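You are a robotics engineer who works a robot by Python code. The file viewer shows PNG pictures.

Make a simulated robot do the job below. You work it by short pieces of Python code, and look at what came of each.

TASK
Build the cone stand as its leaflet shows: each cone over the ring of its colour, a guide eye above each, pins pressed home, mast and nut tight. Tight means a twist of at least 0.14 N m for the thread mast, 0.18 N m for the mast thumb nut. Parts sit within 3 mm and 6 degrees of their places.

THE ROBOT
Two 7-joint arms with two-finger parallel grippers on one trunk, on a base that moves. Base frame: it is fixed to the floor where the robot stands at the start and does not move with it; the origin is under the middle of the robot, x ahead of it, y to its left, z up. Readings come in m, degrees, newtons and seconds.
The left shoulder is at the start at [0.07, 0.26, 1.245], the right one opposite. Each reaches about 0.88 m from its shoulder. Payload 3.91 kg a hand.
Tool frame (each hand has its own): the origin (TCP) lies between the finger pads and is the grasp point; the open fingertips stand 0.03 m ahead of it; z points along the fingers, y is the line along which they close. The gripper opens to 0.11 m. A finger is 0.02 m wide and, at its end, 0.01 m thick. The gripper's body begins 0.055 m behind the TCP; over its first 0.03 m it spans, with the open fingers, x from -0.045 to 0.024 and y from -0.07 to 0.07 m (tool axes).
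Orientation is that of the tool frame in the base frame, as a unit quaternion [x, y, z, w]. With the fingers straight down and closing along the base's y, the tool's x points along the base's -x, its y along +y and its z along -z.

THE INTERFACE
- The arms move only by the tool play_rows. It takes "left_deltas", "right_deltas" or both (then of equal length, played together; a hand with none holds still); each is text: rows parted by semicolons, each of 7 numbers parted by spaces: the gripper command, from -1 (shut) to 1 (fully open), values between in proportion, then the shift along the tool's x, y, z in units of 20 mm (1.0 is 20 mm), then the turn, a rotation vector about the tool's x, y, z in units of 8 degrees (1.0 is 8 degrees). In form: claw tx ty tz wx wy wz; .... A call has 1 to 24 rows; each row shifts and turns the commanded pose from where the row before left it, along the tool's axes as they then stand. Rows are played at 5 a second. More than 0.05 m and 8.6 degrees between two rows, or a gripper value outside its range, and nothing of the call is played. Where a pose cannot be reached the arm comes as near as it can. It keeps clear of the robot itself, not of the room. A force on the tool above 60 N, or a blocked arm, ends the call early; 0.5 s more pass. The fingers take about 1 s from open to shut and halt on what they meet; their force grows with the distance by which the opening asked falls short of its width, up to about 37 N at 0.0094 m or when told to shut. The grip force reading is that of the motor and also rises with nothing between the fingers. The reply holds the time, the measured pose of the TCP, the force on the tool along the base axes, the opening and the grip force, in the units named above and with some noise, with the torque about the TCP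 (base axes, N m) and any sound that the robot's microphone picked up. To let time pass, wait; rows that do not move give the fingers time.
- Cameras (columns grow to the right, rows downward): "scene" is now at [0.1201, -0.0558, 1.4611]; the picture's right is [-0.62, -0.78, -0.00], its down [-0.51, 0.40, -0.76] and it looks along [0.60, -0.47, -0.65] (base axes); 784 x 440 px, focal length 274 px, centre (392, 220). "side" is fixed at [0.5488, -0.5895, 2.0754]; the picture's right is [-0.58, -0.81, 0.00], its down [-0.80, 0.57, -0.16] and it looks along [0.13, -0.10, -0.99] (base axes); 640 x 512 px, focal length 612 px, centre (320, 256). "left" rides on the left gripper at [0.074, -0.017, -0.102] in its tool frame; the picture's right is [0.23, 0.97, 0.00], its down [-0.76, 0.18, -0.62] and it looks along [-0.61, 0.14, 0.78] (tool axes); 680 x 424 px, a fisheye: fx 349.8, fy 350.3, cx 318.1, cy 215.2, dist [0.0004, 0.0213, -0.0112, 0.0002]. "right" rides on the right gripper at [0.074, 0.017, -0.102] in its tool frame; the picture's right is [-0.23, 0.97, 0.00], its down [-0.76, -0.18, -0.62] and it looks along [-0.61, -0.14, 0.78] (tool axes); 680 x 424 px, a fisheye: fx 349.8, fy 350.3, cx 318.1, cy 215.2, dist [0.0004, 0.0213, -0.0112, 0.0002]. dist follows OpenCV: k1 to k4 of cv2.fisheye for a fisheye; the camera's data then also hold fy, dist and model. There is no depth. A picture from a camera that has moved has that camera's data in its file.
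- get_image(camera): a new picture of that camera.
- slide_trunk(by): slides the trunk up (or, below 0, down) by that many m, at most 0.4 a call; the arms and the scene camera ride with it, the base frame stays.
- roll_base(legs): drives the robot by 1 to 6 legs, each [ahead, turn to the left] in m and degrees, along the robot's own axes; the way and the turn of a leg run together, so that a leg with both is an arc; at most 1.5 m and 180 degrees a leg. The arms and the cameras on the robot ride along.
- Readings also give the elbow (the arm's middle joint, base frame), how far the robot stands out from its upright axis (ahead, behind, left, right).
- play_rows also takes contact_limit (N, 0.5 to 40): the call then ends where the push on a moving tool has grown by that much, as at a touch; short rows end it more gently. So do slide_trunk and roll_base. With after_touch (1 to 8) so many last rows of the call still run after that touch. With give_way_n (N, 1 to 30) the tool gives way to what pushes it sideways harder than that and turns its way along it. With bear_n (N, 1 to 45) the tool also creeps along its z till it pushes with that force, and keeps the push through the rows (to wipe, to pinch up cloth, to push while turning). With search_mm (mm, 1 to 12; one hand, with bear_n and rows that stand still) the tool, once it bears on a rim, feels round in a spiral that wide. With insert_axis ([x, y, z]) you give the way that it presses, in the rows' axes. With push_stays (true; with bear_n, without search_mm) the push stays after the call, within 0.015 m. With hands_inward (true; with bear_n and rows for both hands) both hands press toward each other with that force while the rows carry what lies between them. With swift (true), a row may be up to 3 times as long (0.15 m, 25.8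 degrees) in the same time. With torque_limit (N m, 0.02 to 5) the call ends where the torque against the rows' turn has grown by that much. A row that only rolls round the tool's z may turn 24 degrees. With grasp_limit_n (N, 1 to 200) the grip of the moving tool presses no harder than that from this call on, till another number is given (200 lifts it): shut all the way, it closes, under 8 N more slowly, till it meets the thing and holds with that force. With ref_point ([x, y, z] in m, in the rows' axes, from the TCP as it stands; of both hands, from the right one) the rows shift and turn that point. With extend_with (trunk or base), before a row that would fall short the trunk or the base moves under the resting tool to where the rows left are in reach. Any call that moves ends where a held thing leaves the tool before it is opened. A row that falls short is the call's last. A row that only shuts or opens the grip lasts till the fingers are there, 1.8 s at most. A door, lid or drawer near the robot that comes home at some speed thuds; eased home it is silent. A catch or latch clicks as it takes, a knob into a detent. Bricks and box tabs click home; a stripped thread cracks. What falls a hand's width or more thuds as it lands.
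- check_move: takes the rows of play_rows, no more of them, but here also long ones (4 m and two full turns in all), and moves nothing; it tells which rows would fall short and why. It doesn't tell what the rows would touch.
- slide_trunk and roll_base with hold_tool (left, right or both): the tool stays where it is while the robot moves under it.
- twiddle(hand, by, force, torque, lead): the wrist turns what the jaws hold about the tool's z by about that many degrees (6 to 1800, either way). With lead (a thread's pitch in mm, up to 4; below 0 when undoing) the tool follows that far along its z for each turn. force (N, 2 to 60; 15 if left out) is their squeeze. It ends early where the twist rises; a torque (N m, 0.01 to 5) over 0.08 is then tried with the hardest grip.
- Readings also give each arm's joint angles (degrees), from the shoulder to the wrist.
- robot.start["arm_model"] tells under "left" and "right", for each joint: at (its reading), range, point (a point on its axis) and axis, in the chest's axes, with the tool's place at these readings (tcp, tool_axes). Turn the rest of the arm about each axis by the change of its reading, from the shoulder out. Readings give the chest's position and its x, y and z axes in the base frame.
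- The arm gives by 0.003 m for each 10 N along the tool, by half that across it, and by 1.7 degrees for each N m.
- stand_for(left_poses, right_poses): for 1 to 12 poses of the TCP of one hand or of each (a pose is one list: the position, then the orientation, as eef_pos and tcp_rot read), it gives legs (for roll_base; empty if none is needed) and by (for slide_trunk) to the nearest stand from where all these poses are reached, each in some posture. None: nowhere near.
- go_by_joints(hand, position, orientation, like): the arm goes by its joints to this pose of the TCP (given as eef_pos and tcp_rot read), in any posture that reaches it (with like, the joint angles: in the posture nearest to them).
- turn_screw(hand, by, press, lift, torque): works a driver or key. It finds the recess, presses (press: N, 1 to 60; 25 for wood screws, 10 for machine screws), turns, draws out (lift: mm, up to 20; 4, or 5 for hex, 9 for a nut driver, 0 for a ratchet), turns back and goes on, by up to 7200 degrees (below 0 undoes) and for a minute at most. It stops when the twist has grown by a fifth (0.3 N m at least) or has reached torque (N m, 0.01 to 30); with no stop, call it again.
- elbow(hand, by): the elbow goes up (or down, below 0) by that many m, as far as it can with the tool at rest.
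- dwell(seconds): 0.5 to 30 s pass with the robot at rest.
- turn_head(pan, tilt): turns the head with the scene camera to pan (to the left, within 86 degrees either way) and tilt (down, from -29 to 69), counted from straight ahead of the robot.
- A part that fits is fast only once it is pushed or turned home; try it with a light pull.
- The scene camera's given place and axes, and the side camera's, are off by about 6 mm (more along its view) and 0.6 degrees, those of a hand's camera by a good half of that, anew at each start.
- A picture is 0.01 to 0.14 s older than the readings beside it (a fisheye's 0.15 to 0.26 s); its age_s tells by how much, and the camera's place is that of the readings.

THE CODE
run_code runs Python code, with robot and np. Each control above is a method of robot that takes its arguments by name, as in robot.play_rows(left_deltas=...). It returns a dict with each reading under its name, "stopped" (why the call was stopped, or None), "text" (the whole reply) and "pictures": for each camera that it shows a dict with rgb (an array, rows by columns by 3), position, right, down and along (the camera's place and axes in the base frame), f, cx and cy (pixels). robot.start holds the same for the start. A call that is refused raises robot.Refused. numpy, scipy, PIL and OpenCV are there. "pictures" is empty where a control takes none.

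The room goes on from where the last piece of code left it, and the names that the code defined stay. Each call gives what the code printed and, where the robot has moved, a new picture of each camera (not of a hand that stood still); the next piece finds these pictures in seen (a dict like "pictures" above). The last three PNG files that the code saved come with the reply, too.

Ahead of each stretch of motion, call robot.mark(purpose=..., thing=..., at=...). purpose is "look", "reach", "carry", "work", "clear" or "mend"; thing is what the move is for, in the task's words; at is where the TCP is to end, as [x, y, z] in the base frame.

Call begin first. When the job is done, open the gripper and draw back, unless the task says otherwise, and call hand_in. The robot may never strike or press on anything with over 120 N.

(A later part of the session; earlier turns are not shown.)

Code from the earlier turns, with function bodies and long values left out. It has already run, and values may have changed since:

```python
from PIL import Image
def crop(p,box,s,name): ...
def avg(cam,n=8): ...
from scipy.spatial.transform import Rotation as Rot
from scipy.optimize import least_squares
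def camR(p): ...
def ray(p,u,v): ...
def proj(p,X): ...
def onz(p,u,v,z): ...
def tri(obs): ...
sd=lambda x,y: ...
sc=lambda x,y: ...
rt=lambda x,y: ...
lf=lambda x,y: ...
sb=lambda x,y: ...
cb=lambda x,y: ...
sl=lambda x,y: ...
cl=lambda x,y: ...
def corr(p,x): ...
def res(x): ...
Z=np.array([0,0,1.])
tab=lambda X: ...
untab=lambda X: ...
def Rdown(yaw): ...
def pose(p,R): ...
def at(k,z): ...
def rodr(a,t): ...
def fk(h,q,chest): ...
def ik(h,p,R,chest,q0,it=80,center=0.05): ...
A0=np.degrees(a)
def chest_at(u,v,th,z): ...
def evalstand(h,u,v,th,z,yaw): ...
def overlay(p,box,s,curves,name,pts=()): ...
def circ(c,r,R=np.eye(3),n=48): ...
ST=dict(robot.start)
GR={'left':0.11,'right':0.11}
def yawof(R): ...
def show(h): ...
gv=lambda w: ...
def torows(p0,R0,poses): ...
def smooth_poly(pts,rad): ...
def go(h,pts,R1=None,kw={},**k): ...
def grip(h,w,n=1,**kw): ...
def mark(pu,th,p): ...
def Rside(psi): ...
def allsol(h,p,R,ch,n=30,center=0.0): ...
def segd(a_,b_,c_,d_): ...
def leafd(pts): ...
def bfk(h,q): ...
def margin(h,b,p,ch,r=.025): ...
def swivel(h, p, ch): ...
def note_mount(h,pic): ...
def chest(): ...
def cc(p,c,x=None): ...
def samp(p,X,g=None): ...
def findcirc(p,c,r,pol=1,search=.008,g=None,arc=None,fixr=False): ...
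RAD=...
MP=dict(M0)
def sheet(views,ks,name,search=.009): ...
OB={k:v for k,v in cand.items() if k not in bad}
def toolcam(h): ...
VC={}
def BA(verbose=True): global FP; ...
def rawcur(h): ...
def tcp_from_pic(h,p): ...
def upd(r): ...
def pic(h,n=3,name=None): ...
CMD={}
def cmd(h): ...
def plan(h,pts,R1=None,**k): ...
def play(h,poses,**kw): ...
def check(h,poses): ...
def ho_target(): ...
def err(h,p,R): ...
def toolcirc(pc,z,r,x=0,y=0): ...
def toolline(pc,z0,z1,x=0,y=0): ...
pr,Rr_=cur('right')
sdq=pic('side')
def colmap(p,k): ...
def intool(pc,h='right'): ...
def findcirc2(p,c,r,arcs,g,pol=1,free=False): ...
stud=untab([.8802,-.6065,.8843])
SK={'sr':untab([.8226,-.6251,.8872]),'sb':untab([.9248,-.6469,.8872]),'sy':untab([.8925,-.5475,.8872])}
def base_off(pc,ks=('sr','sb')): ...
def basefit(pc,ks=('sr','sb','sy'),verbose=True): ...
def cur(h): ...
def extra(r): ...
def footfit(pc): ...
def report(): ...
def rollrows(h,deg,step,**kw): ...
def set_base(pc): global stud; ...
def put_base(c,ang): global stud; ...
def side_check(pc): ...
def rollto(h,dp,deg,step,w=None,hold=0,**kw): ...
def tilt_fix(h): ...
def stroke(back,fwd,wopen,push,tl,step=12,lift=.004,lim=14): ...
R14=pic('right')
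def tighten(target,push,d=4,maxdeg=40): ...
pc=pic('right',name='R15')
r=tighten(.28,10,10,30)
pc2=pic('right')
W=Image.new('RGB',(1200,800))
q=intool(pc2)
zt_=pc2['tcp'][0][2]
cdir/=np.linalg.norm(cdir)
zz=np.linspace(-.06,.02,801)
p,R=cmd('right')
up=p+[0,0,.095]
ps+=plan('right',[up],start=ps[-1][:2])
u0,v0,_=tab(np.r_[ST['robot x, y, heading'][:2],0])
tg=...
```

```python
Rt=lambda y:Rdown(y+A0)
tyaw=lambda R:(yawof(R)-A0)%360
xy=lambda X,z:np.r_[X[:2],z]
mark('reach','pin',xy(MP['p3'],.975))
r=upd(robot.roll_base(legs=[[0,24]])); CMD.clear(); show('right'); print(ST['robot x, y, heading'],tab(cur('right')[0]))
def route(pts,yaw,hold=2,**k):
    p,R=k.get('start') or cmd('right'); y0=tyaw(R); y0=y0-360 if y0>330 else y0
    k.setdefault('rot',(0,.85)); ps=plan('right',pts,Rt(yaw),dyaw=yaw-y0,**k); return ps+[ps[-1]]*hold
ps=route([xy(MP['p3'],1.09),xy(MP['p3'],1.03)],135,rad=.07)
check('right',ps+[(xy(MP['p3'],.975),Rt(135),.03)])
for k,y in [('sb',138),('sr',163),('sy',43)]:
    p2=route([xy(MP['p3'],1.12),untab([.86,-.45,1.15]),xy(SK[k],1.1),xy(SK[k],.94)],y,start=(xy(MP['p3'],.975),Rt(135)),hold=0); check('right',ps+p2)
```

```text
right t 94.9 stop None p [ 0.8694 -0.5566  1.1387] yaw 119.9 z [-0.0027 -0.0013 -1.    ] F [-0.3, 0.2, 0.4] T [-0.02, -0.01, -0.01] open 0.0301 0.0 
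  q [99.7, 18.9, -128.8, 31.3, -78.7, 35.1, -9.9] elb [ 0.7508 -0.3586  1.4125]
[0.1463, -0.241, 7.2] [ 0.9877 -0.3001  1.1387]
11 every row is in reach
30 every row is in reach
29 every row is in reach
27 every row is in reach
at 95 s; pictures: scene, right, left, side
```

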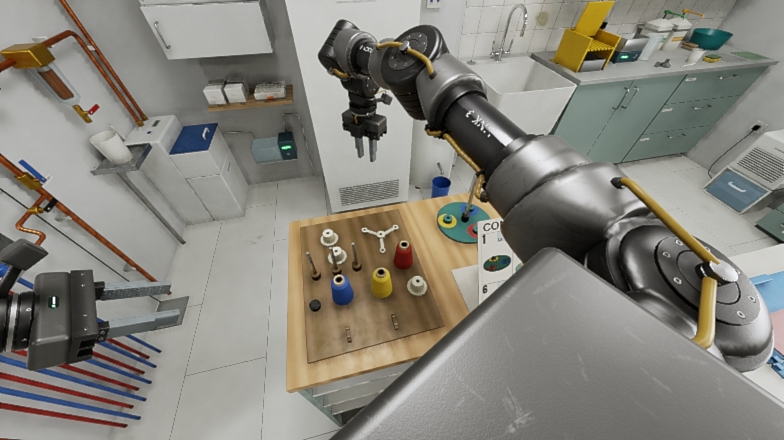

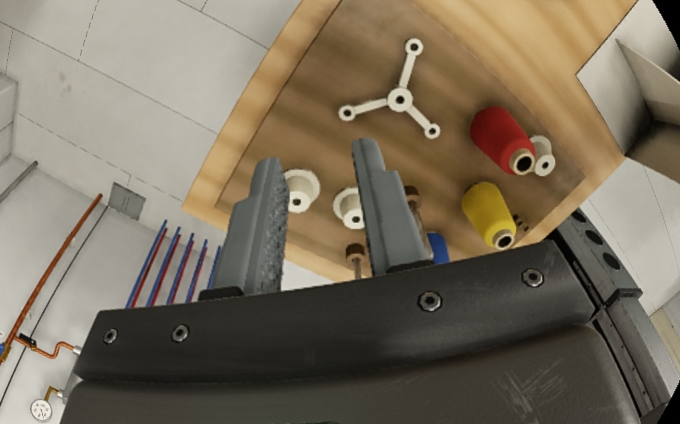

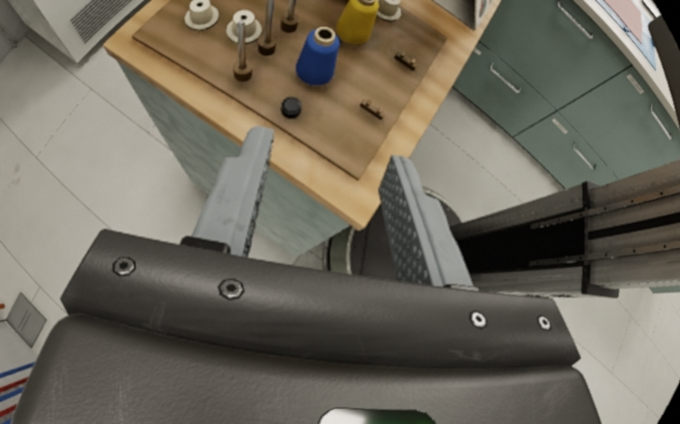

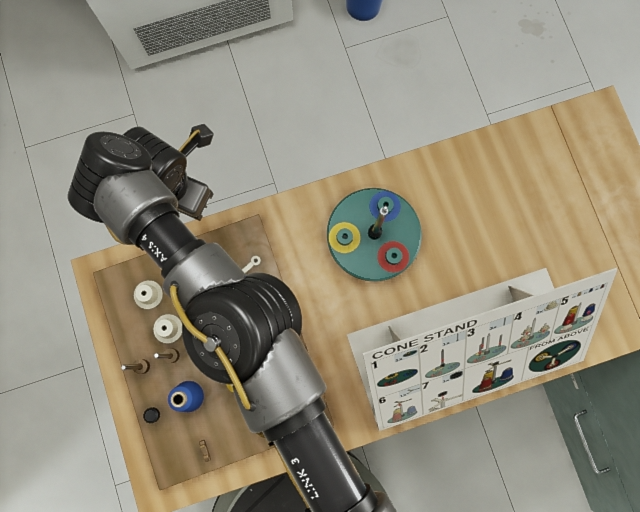

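```python
pic('right',name='R17')
play('right',ps); show('right'); print(err('right',*cmd('right')))
P1=pic('right',name='P1')
def pin_ov(pc,c,name,z0=.885,z1=.985,box=(240,20,400,260),s=5):
    overlay(pc,box,s,[(circ(xy(c,z1),.004),'red'),(circ(xy(c,z0),.004),'red'),(circ(xy(c,z0),.0135),'lime'),(circ(xy(c,.8635),.0135),'cyan')],name)
pin_ov(P1,MP['p3'],'a.png')
cand=sheet(['R17','P1','R16','R15','R6'],list(RAD),'b.png',search=.004)
```

```text
right t 97.0 stop None p [ 0.702  -0.423   1.0284] yaw 119.5 z [-0.0029  0.0004 -1.    ] F [-0.1, 1.0, 0.7] T [-0.03, 0.02, -0.01] open 0.0301 0.0 
  q [96.3, 30.2, -117.6, 97.7, -65.2, 2.3, 44.6] elb [ 0.7543 -0.4273  1.3942]
(array([2.33, 1.8 , 1.59]), array([-0.13, -0.1 , -0.19]))
at 97 s; pictures: scene, right, side, a.png, b.png
```

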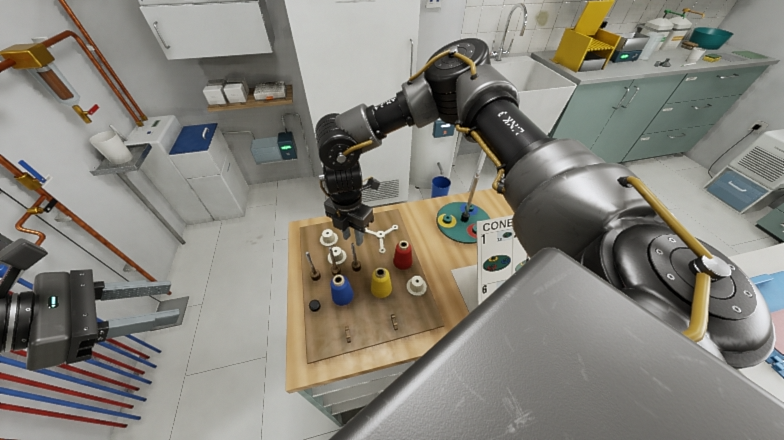

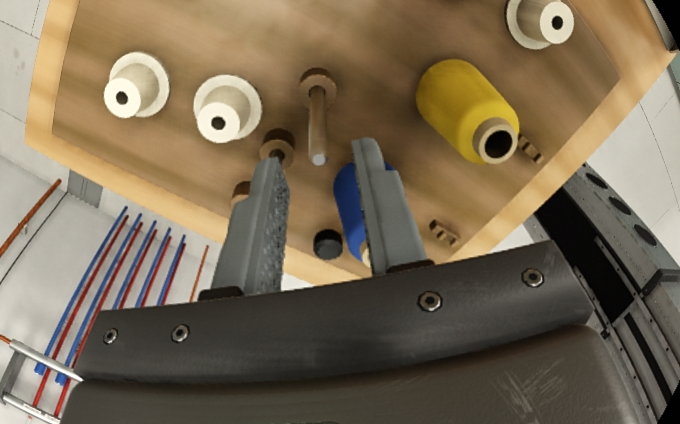

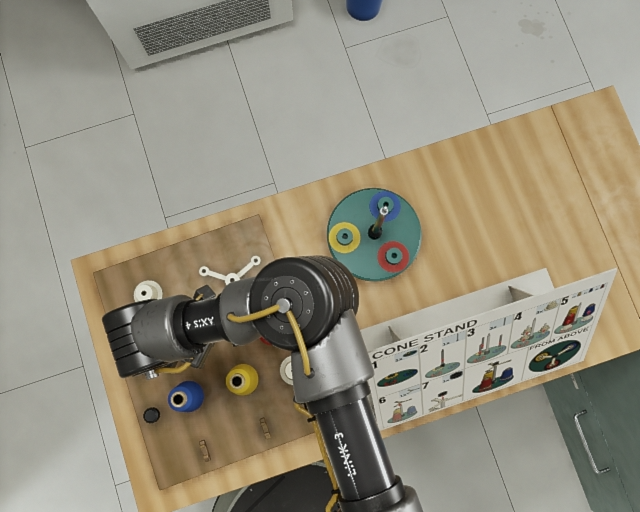

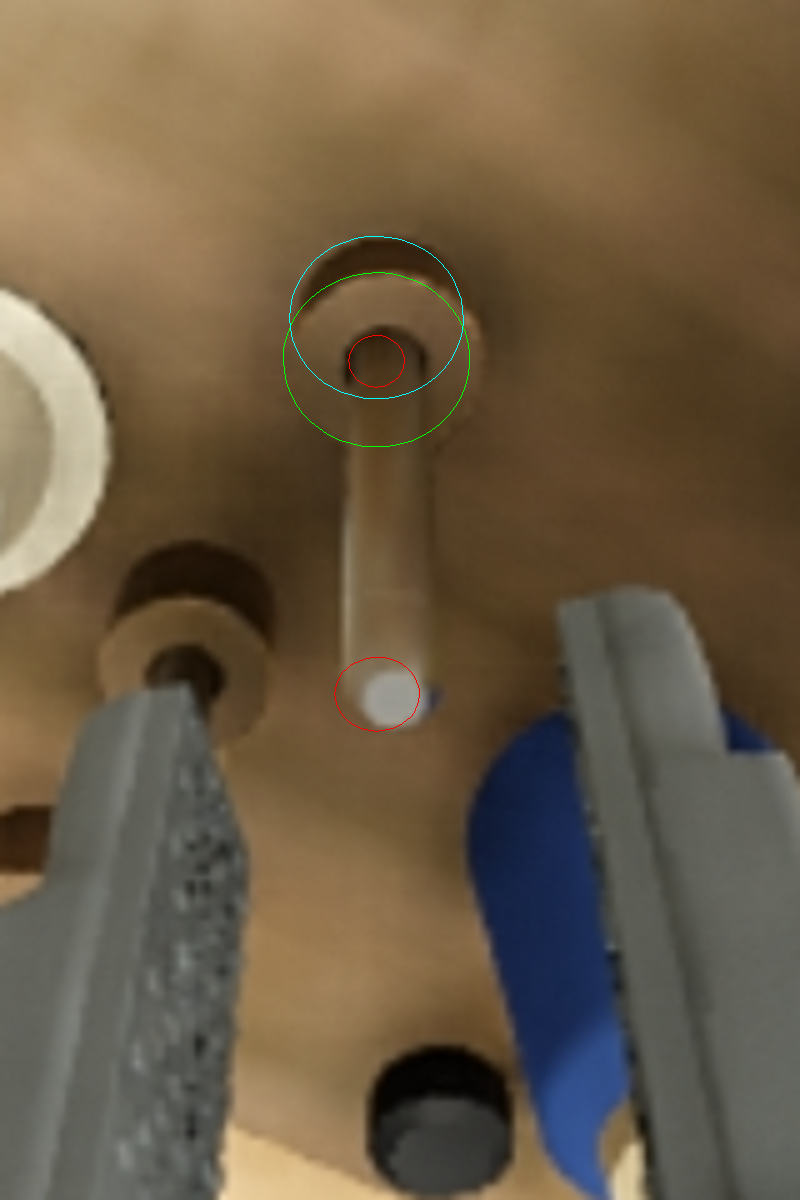

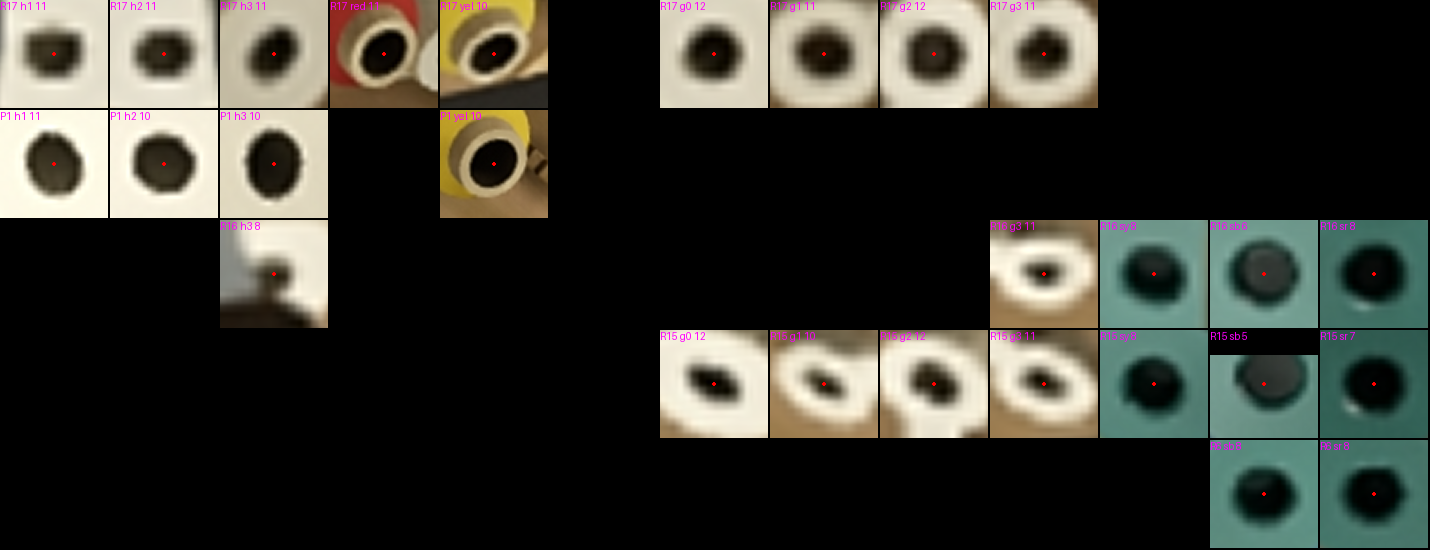

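```python
OB.update({k:v for k,v in cand.items() if k[0]!='R16' and k!=('R15','sb')})
X,r_,s_=findcirc(P1,MP['p3'],.003,pol=-1,search=.004,g=P1['rgb'][...,2].astype(float)); print(r_,s_); OB['P1','p3']=proj(P1,X)
BA(False)
for k in ['p1','p2','p3','h1','h2','h3','red','yel','blu','g0','g1','sy','sb','sr','m1','nut']: print(k,tab(MP[k]))
P1=pic('right'); p,R=P1['tcp']
top=onz(P1,*OB['P1','p3'],MP['p3'][2]); print('top in tool',R.T@(top-p),'cup',R.T@(onz(P1,240+387/5,20+363/5,.885)-p), VC['P1'])
```

```text
0.0030739462254582984 7.316751054486834
side [ 0.0022  0.0016  0.0039 -0.0001  0.0011  0.003 ] +- [0.0023 0.0024 0.0011 0.0022 0.0022 0.0013]
scene [-0.0011  0.0018 -0.0015  0.0016  0.0057 -0.0018] +- [0.0009 0.0012 0.0008 0.0013 0.0011 0.0011]
left [-0.0034  0.0006 -0.0016 -0.0001 -0.0086 -0.001 ] +- [0.0002 0.0004 0.0005 0.001  0.0008 0.0008]
right [-0.0015 -0.0011 -0.0015  0.005   0.0033  0.0049] +- [0.0002 0.0004 0.0005 0.001  0.0007 0.0007]
p1 [ 0.7894 -0.0939  0.9862]
p2 [ 0.7896 -0.1533  0.9861]
p3 [ 0.7887 -0.2133  0.9861]
h1 [ 0.9181 -0.1461  0.9015]
h2 [ 0.8414 -0.1623  0.9013]
h3 [ 0.682  -0.3671  0.9013]
red [ 0.7689 -0.3521  0.9626]
yel [ 0.6993 -0.2685  0.9625]
blu [ 0.7054 -0.1608  0.9625]
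g0 [ 0.8868 -0.3114  0.881 ]
g1 [ 0.9241 -0.2644  0.8749]
sy [ 0.8915 -0.5486  0.8871]
sb [ 0.9232 -0.6476  0.8871]
sr [ 0.8214 -0.6261  0.8872]
m1 [ 0.9983 -0.0556  0.8644]
nut [ 0.6961 -0.0844  0.8817]
top in tool [-0.0031 -0.0007  0.0423] cup [-0.003  -0.0011  0.1434] [-0.0005  0.0005 -0.0001 -0.0004 -0.0008  0.0007]
at 97 s; pictures: none, as the robot has not moved
```

```python
def shift(d,dR=None,w=None,hold=2,step=.025,kw={}):
    p,R=cmd('right'); ps=plan('right',[p+np.array(d)],R if dR is None else Rot.from_rotvec(dR).as_matrix()@R,w=w,step=step); return play('right',ps+[ps[-1]]*hold,**kw)
def descend(dxy,dz,hold=2,step=.03,dR=None,kw={}):
    # the sideways part is done in the first third of the way
    p,R=cmd('right'); d=np.r_[dxy[:2],0]
    ps=plan('right',[p+d-[0,0,dz*.25],p+d-[0,0,dz]],R if dR is None else Rot.from_rotvec(dR).as_matrix()@R,step=step,rad=.003,rot=(0,.4)); return play('right',ps+[ps[-1]]*hold,**kw)
mark('reach','pin',xy(top,.976))
descend(R@[-.0031,-.0008,0],p[2]-.976); show('right')
def pin_meas(pc,c,ztop=.9861):
    p,R=pc['tcp']; q=dict(pc); q['rgb']=(255*(q['rgb']/255.)**.7).astype(np.uint8)
    zt=p[2]-ztop; zc=p[2]-.885
    overlay(q,(270,60,370,270),6,[(toolcirc(pc,zt,.003),'red'),(toolcirc(pc,zc,.0135),'lime'),(toolcirc(pc,zc,.0055),'red')],'a.png')
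P2=pic('right'); pin_meas(P2,top)
```

```text
right t 98.1 stop None p [ 0.6998 -0.4195  0.9775] yaw 119.5 z [-0.0028 -0.0001 -1.    ] F [-0.7, 0.1, 0.3] T [0.0, -0.03, 0.01] open 0.0301 0.0 
  q [90.2, 28.6, -118.5, 93.2, -61.6, -1.3, 42.2] elb [ 0.7523 -0.416   1.3551]
at 98 s; pictures: scene, right, side, a.png
```

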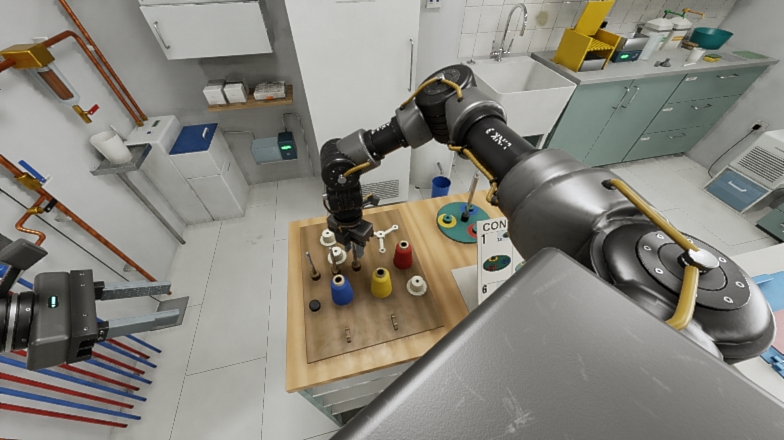

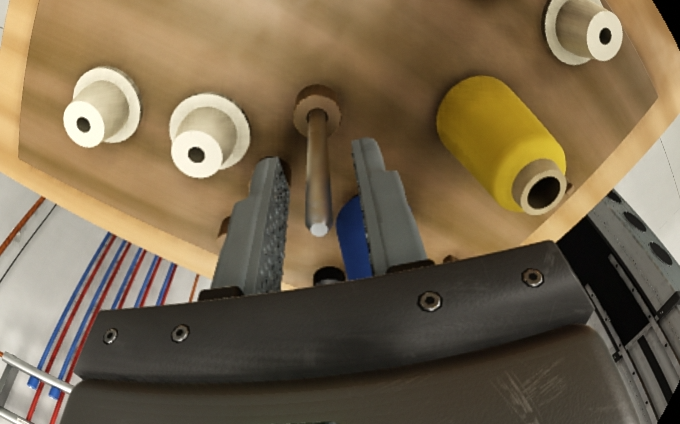

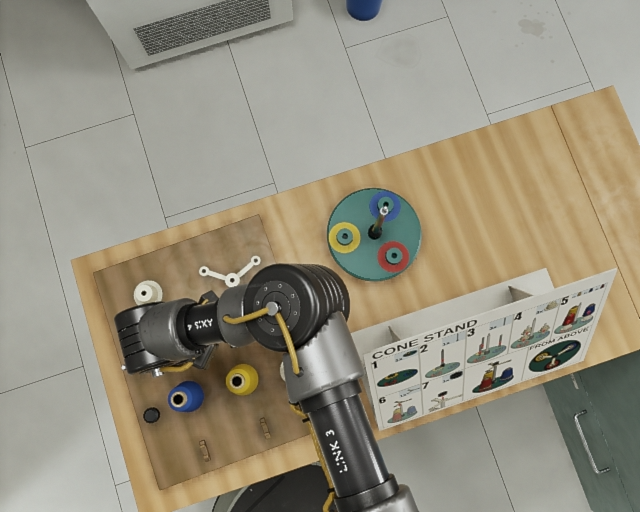

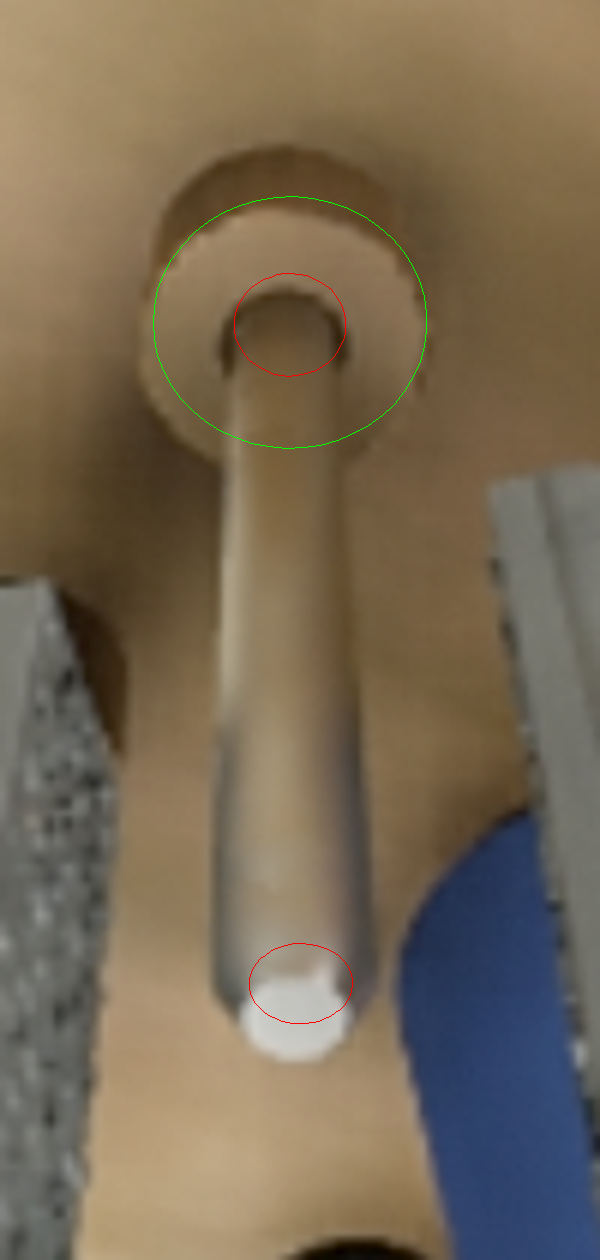

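```python
def resect(pc,ks,sp=.001,sr=.0015,search=.005):
    ob=[]
    for k in ks:
        u=proj(pc,MP[k])
        if not(8<u[0]<672 and 8<u[1]<290): continue
        X,r_,s_=findcirc(pc,MP[k],RAD[k],search=search,fixr=True)
        if s_>(5 if k[0]=='s' else 8.5): ob.append((k,proj(pc,X)))
    p,R=pc['tcp']
    def mk(x):
        q=dict(pc); Q=Rot.from_rotvec(x[3:]).as_matrix(); q['position']=p+x[:3]+Q@(pc['position']-p)
        for k in ['right','down','along']: q[k]=Q@pc[k]
        q['tcp']=(p+x[:3],Q@R); return q
    f=lambda x:np.r_[np.concatenate([(proj(mk(x),MP[k])-u)/.4 for k,u in ob]),x[:3]/sp,x[3:]/sr]
    o=least_squares(f,np.zeros(6),x_scale=.001,loss='soft_l1',f_scale=2); print('resect',[k for k,u in ob],np.round(o.x*1000,1),np.round(np.abs(o.fun[:-6]).max()*.4,2)); return mk(o.x)
Q1=resect(P1,['h1','h2','h3','yel']); Q2=resect(P2,['h1','h2','h3','yel'])
t1,e=tri([(Q1,*OB['P1','p3']),(Q2,270+296/6,60+1019/6)]); print(tab(t1),e,Q2['tcp'][1].T@(t1-Q2['tcp'][0]))
for z in [.885,.887,.889]: print(z,tab(onz(Q1,240+387/5,20+363/5,z)),tab(onz(Q2,270+284/6,60+347/6,z)))
print(Q1['tcp'][0],Q2['tcp'][0],cmd('right')[0],rawcur('right')[0])
```

```text
resect ['h1', 'h2', 'h3', 'yel'] [ 0.5  0.6  0.5 -0.1  0.  -0.9] 0.15
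resect ['h1', 'yel'] [ 1.5 -0.5 -1.5 -0.  -0.2 -0.2] 0.1
[ 0.7892 -0.2139  0.9876] [array([-0.,  0.]), array([ 0.1, -0. ])] [-0.     -0.0003 -0.0116]
0.885 [ 0.7888 -0.2131  0.885 ] [ 0.7883 -0.2124  0.885 ]
0.887 [ 0.7892 -0.2137  0.887 ] [ 0.7888 -0.2131  0.887 ]
0.889 [ 0.7895 -0.2142  0.889 ] [ 0.7892 -0.2138  0.889 ]
[ 0.7025 -0.4223  1.0289] [ 0.7014 -0.4199  0.976 ] [ 0.7016 -0.417   0.9776] [ 0.6998 -0.4192  0.9781]
at 98 s; pictures: none, as the robot has not moved
```

```python
put_base((.8790,-.6072),77.9)
grip('right',0.0); show('right')
p,R=cmd('right')
ps=route([xy(p,1.125),untab([.90,-.42,1.135]),untab([.975,-.58,1.135]),xy(SK['sb'],1.11),xy(SK['sb'],1.02)],138,rad=[.07,.08,.05,.05],rot=(.2,.8))
ps=[(p+[0,0,z],R,0) for z in(.008,.02)]+[x for x in ps if x[0][2]>p[2]+.03]
def mast_clear(poses):
    # least gap between the hand's outline and the mast
    best=1
    for (p0,R0,_),(p1,R1,_) in zip(poses[:-1],poses[1:]):
      for t in np.linspace(0,1,6):
        p=p0+(p1-p0)*t; R=R0@Rot.from_rotvec(t*Rot.from_matrix(R0.T@R1).as_rotvec()).as_matrix()
        L=(np.array([xy(stud,z) for z in np.linspace(.88,1.086,60)])-p)@R
        for lo,hi in [((-.012,-.05,-.055),(.012,.05,.03)),((-.024,-.07,-.10),(.024,.07,-.055)),((-.045,-.025,-.10),(0,.025,-.055)),((.06,0,-.13),(.1,.037,-.088)),((.02,-.005,-.14),(.08,.025,-.105))]:
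            best=min(best,np.linalg.norm(np.maximum(0,np.maximum(np.array(lo)-L,L-np.array(hi))),axis=1).min()-.007)
        best=min(best,np.hypot(np.maximum(0,np.hypot(L[:,0],L[:,1])-.04),np.maximum(0,L[:,2]+.1)).min()-.007)
    return round(best,4)
print(mast_clear(ps),len(ps)); 
for x in ps: print(tab(x[0]),round(tyaw(x[1])))
check('right',ps)
```

```text
right t 98.9 stop None p [ 0.7009 -0.4197  0.9777] yaw 119.5 z [-0.0016  0.0009 -1.    ] F [0.1, 0.0, -0.1] T [0.0, 0.01, -0.02] open 0.0087 36.9 
  q [90.2, 28.6, -118.5, 93.2, -61.7, -1.2, 42.2] elb [ 0.7523 -0.416   1.3551]
0.008 21
[ 0.7883 -0.2112  0.9856] 135
[ 0.7883 -0.2112  0.9976] 135
[ 0.7883 -0.2112  1.0406] 135
[ 0.7899 -0.2141  1.0823] 135
[ 0.801  -0.2349  1.1159] 135
[ 0.8198 -0.2699  1.1277] 135
[ 0.8395 -0.3069  1.1296] 136
[ 0.8593 -0.3439  1.1314] 136
[ 0.8789 -0.381   1.133 ] 136
[ 0.898  -0.4184  1.1341] 137
[ 0.9166 -0.4561  1.1348] 137
[ 0.9347 -0.494   1.135 ] 137
[ 0.9525 -0.532   1.135 ] 137
[ 0.9633 -0.5721  1.1326] 138
[ 0.9515 -0.6106  1.1236] 138
[ 0.9305 -0.6383  1.1017] 138
[ 0.9236 -0.6474  1.062 ] 138
[ 0.9235 -0.6474  1.0326] 138
[ 0.9235 -0.6474  1.02  ] 138
[ 0.9235 -0.6474  1.02  ] 138
[ 0.9235 -0.6474  1.02  ] 138
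21 every row is in reach
at 99 s; pictures: scene, right, side
```

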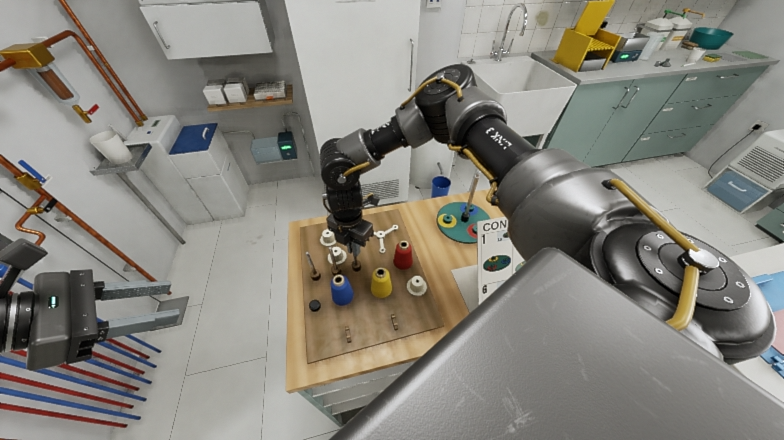

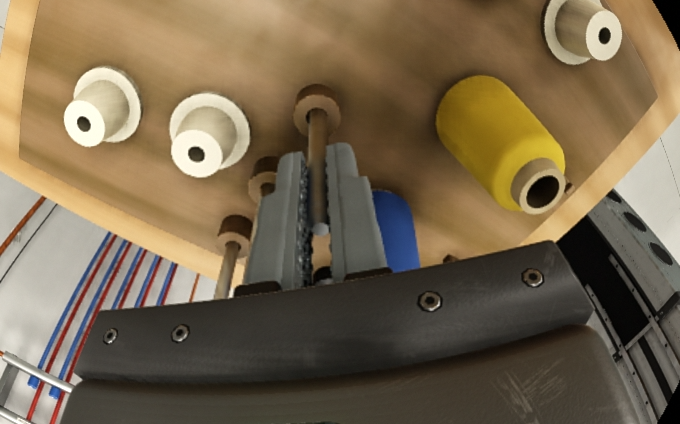

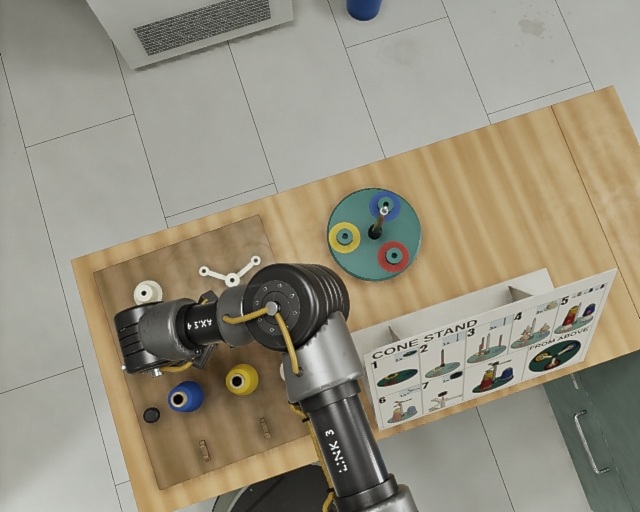

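```python
q=dict(sdq); q['rgb']=(255*(q['rgb']/255.)**.6).astype(np.uint8)
cv=[([pr+Rr_@[x,y,z] for x,z in [(-.024,-.055),(-.045,-.055),(-.045,-.085),(-.024,-.085),(-.045,-.085),(-.045,-.14),(-.024,-.14)]],c) for y,c in [(-.02,'red'),(.02,'lime')]]
overlay(q,(240,300,380,430),8,cv,'a.png')
q=pic('scene'); q['rgb']=(255*(q['rgb']/255.)**.6).astype(np.uint8); p_,R_=cur('right')
cv=[([p_+R_@[x,y,z] for x,z in [(-.024,-.055),(-.045,-.055),(-.045,-.085),(-.024,-.085),(-.045,-.085),(-.045,-.14),(-.024,-.14)]],c) for y,c in [(-.02,'red'),(.02,'lime')]]
overlay(q,(305,150,395,260),10,cv,'b.png')
```

```text
at 99 s; pictures: a.png, b.png
```

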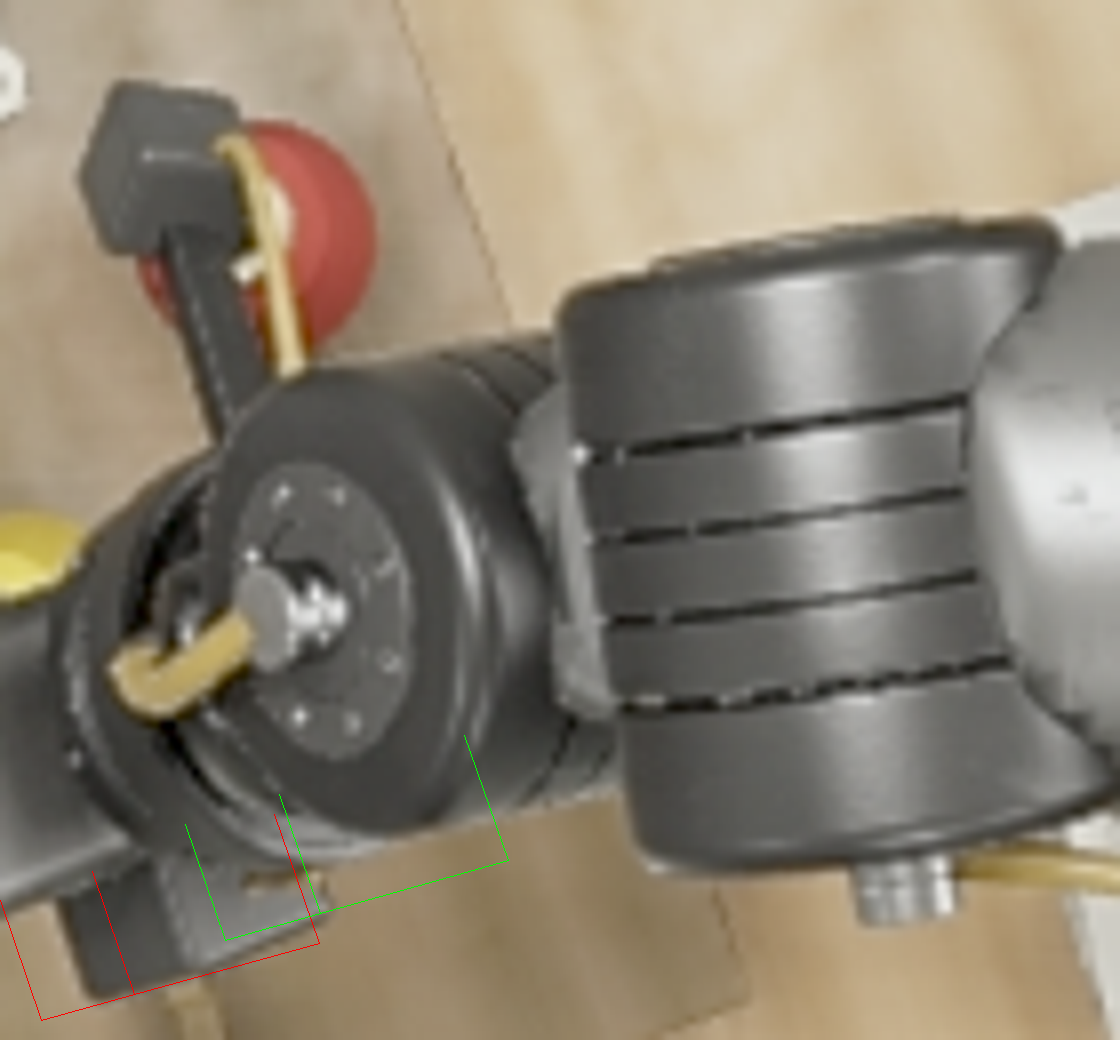

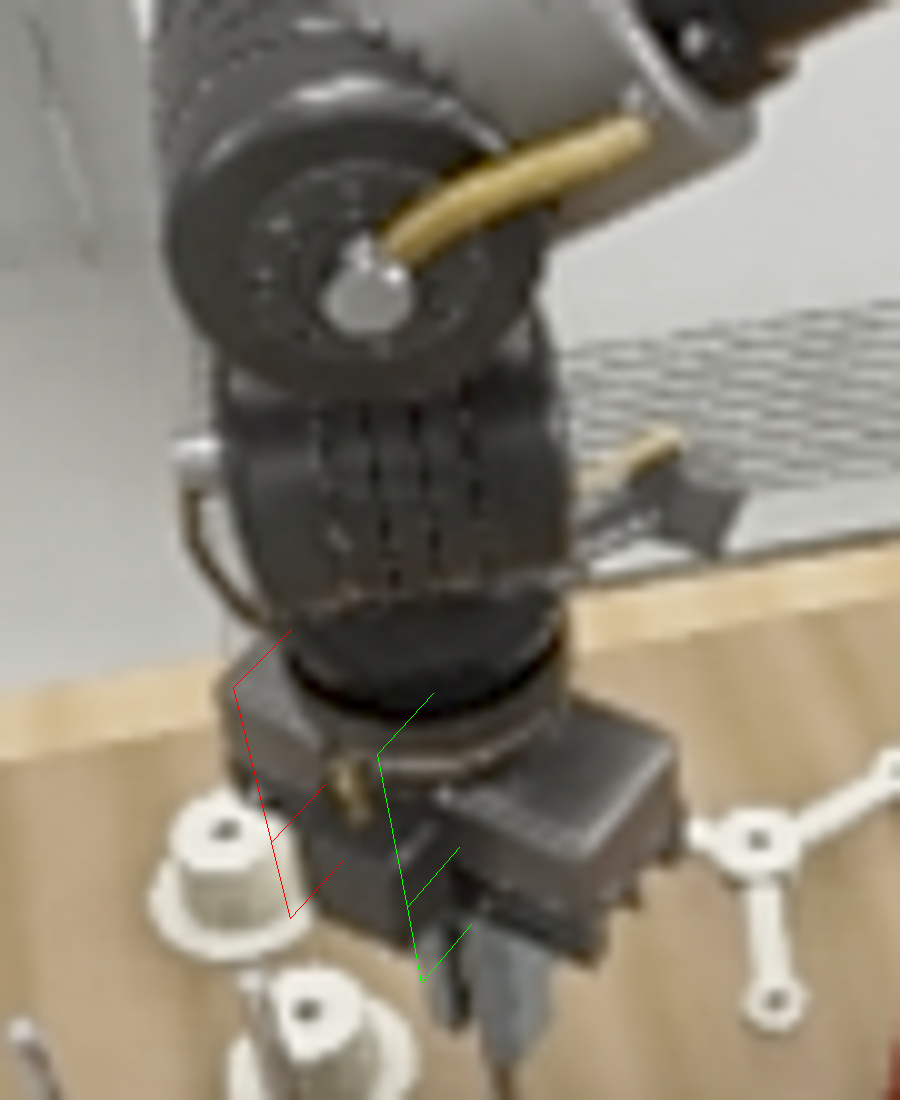

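```python
BOX=[((-.012,-.05,-.055),(.012,.05,.03)),((-.024,-.07,-.10),(.024,.07,-.055)),((-.045,-.018,-.11),(0,.018,-.06)),((.06,0,-.13),(.1,.037,-.088)),((.02,-.005,-.14),(.08,.025,-.105))]
def mast_clear(poses,held=None):
    best=1; bh=1
    for (p0,R0,_),(p1,R1,_) in zip(poses[:-1],poses[1:]):
      for t in np.linspace(0,1,6):
        p=p0+(p1-p0)*t; R=R0@Rot.from_rotvec(t*Rot.from_matrix(R0.T@R1).as_rotvec()).as_matrix()
        L=(np.array([xy(stud,z) for z in np.linspace(.88,1.086,60)]+[untab([.52+.155*s,-.483,.86+.267*s]) for s in np.linspace(0,1,30)]+[untab([.675,v,1.127]) for v in np.linspace(-.483,-.8,30)])-p)@R
        for lo,hi in BOX:
            best=min(best,np.linalg.norm(np.maximum(0,np.maximum(np.array(lo)-L,L-np.array(hi))),axis=1).min()-.007)
        best=min(best,np.hypot(np.maximum(0,np.hypot(L[:,0],L[:,1])-.038),np.maximum(0,L[:,2]+.1)).min()-.007)
        if held: bh=min(bh,np.hypot(np.maximum(0,np.hypot(L[:,0],L[:,1])-held[0]),np.maximum(0,L[:,2]-held[1])).min()-.007)
    return round(best,4),round(bh,4)
def lift_route(pts,yaw,slow=(.008,.02),**k):
    p,R=cmd('right'); w=GR['right']; pre=[(p+[0,0,z],R,w) for z in slow]
    ps=route(pts,yaw,start=pre[-1][:2],**k); return pre+ps
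p,R=cmd('right')
ps=lift_route([xy(p,1.125),untab([.90,-.42,1.135]),untab([.955,-.58,1.135]),xy(SK['sb'],1.12),xy(SK['sb'],1.02)],100,rad=[.06,.08,.05,.04],rot=(.15,.75))
print(mast_clear(ps,(.005,.112)))
if check('right',ps):
    mark('carry','pin',xy(SK['sb'],1.0)); r=play('right',ps); show('right'); extra(r)
    P3=pic('right'); set_base(P3)
    overlay(P3,(250,30,390,260),6,[(toolcirc(P3,z,r_),'red') for z,r_ in [(-.0116,.003),(.108,.003),(.105,.0048)]]+[(circ(SK['sb'],.0159),'lime')],'a.png')
```

```text
(np.float64(0.0074), np.float64(0.0454))
22 every row is in reach
right t 103.6 stop None p [ 0.7121 -0.8759  1.0203] yaw 84.3 z [-0.0002 -0.0019 -1.    ] F [0.6, 0.1, -0.1] T [0.01, 0.02, -0.03] open 0.0087 37.1 
  q [92.3, 59.6, -125.1, 46.9, -65.2, 22.8, 5.1] elb [ 0.6949 -0.6147  1.36  ]
['right_mean force: [0.11, -0.29, -0.31]', "right joints allow a turn about the tool's z of: [190.0, -190.0]"]
base ['sr', 'sb'] [ 0.88   -0.6063  0.8843] sy angle 78.1 scale 1.0030 tool [-0.0508  0.0345  0.1359]
at 104 s; pictures: scene, right, side, a.png
```

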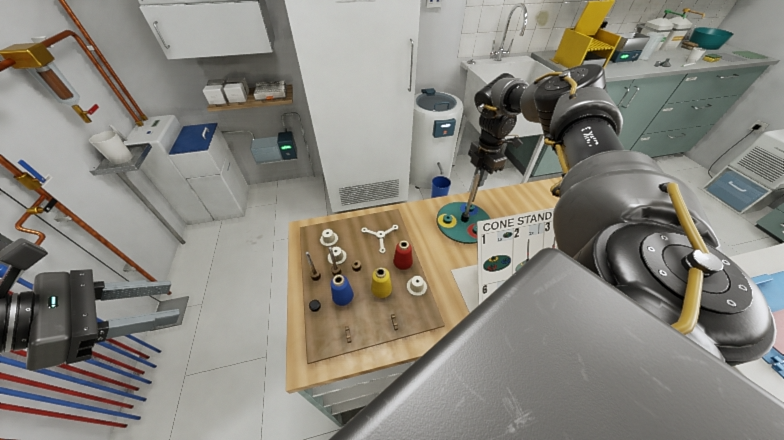

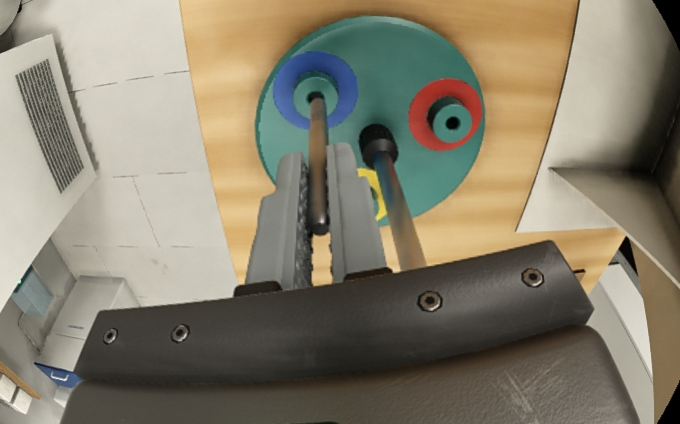

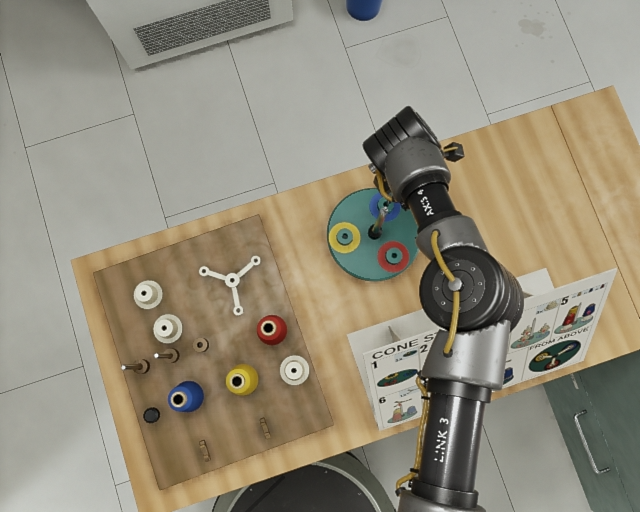

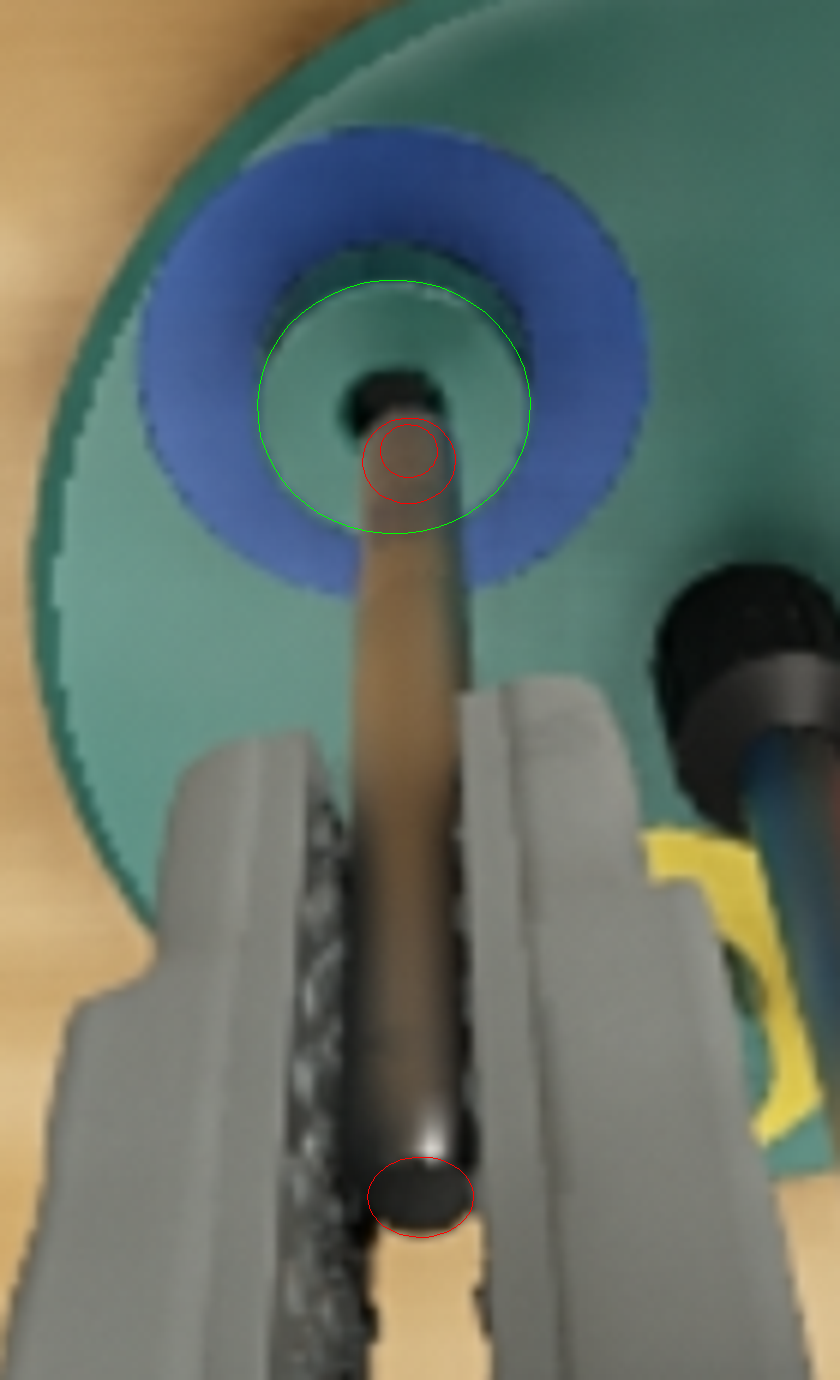

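```python
def aim(pc,target,off):
    p,R=pc['tcp']; d=target-(p+R@np.array(off)); print('aim',np.round(tab(d)*1000,1)); return d
def insert(d,gap,depth,lim,step=.004):
    p,R=cmd('right'); p=p+np.r_[d[:2],0]; w=GR['right']
    zs=np.arange(step,gap+depth+1e-6,step)
    return play('right',[(p-[0,0,z],R,w) for z in zs],contact_limit=lim)
d=aim(P3,SK['sb'],[.0002,.0001,.111])
mark('work','pin',xy(SK['sb'],.98))
r=insert(d,-d[2],.024,6); show('right'); extra(r)
P4=pic('right'); set_base(P4); aim(P4,SK['sb'],[.0002,.0001,.111])
overlay(P4,(250,30,390,260),6,[(toolcirc(P4,z,r_),'red') for z,r_ in [(-.0116,.003)]]+[(circ(SK['sb'],.0159),'lime')],'a.png')
```

```text
aim [  1.9   4.1 -22.1]
right t 105.6 stop stopped in row 8 (right hand): the force on the tool changed by as much as was asked; the commanded pose now lies on the row's line, as far along as the tool got p [ 0.7165 -0.8726  0.9982] yaw 84.2 z [ 0.0004  0.0021 -1.    ] F [-0.2, -0.1, 1.5] T [0.09, -0.01, -0.02] open 0.0087 37.3 
  q [88.1, 57.4, -124.5, 43.7, -62.6, 24.5, 5.7] elb [ 0.7012 -0.5984  1.3405]
["right joints allow a turn about the tool's z of: [210.0, -190.0]", "stopped in row 8 (right hand): the force on the tool changed by as much as was asked; the commanded pose now lies on the row's line, as far along as the tool got"]
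base ['sr', 'sb'] [ 0.8792 -0.6079  0.8843] sy angle 77.9 scale 1.0037 tool [-0.0451  0.0398  0.114 ]
aim [-2.4 -2.4 -0. ]
at 106 s; pictures: scene, right, side, a.png
```

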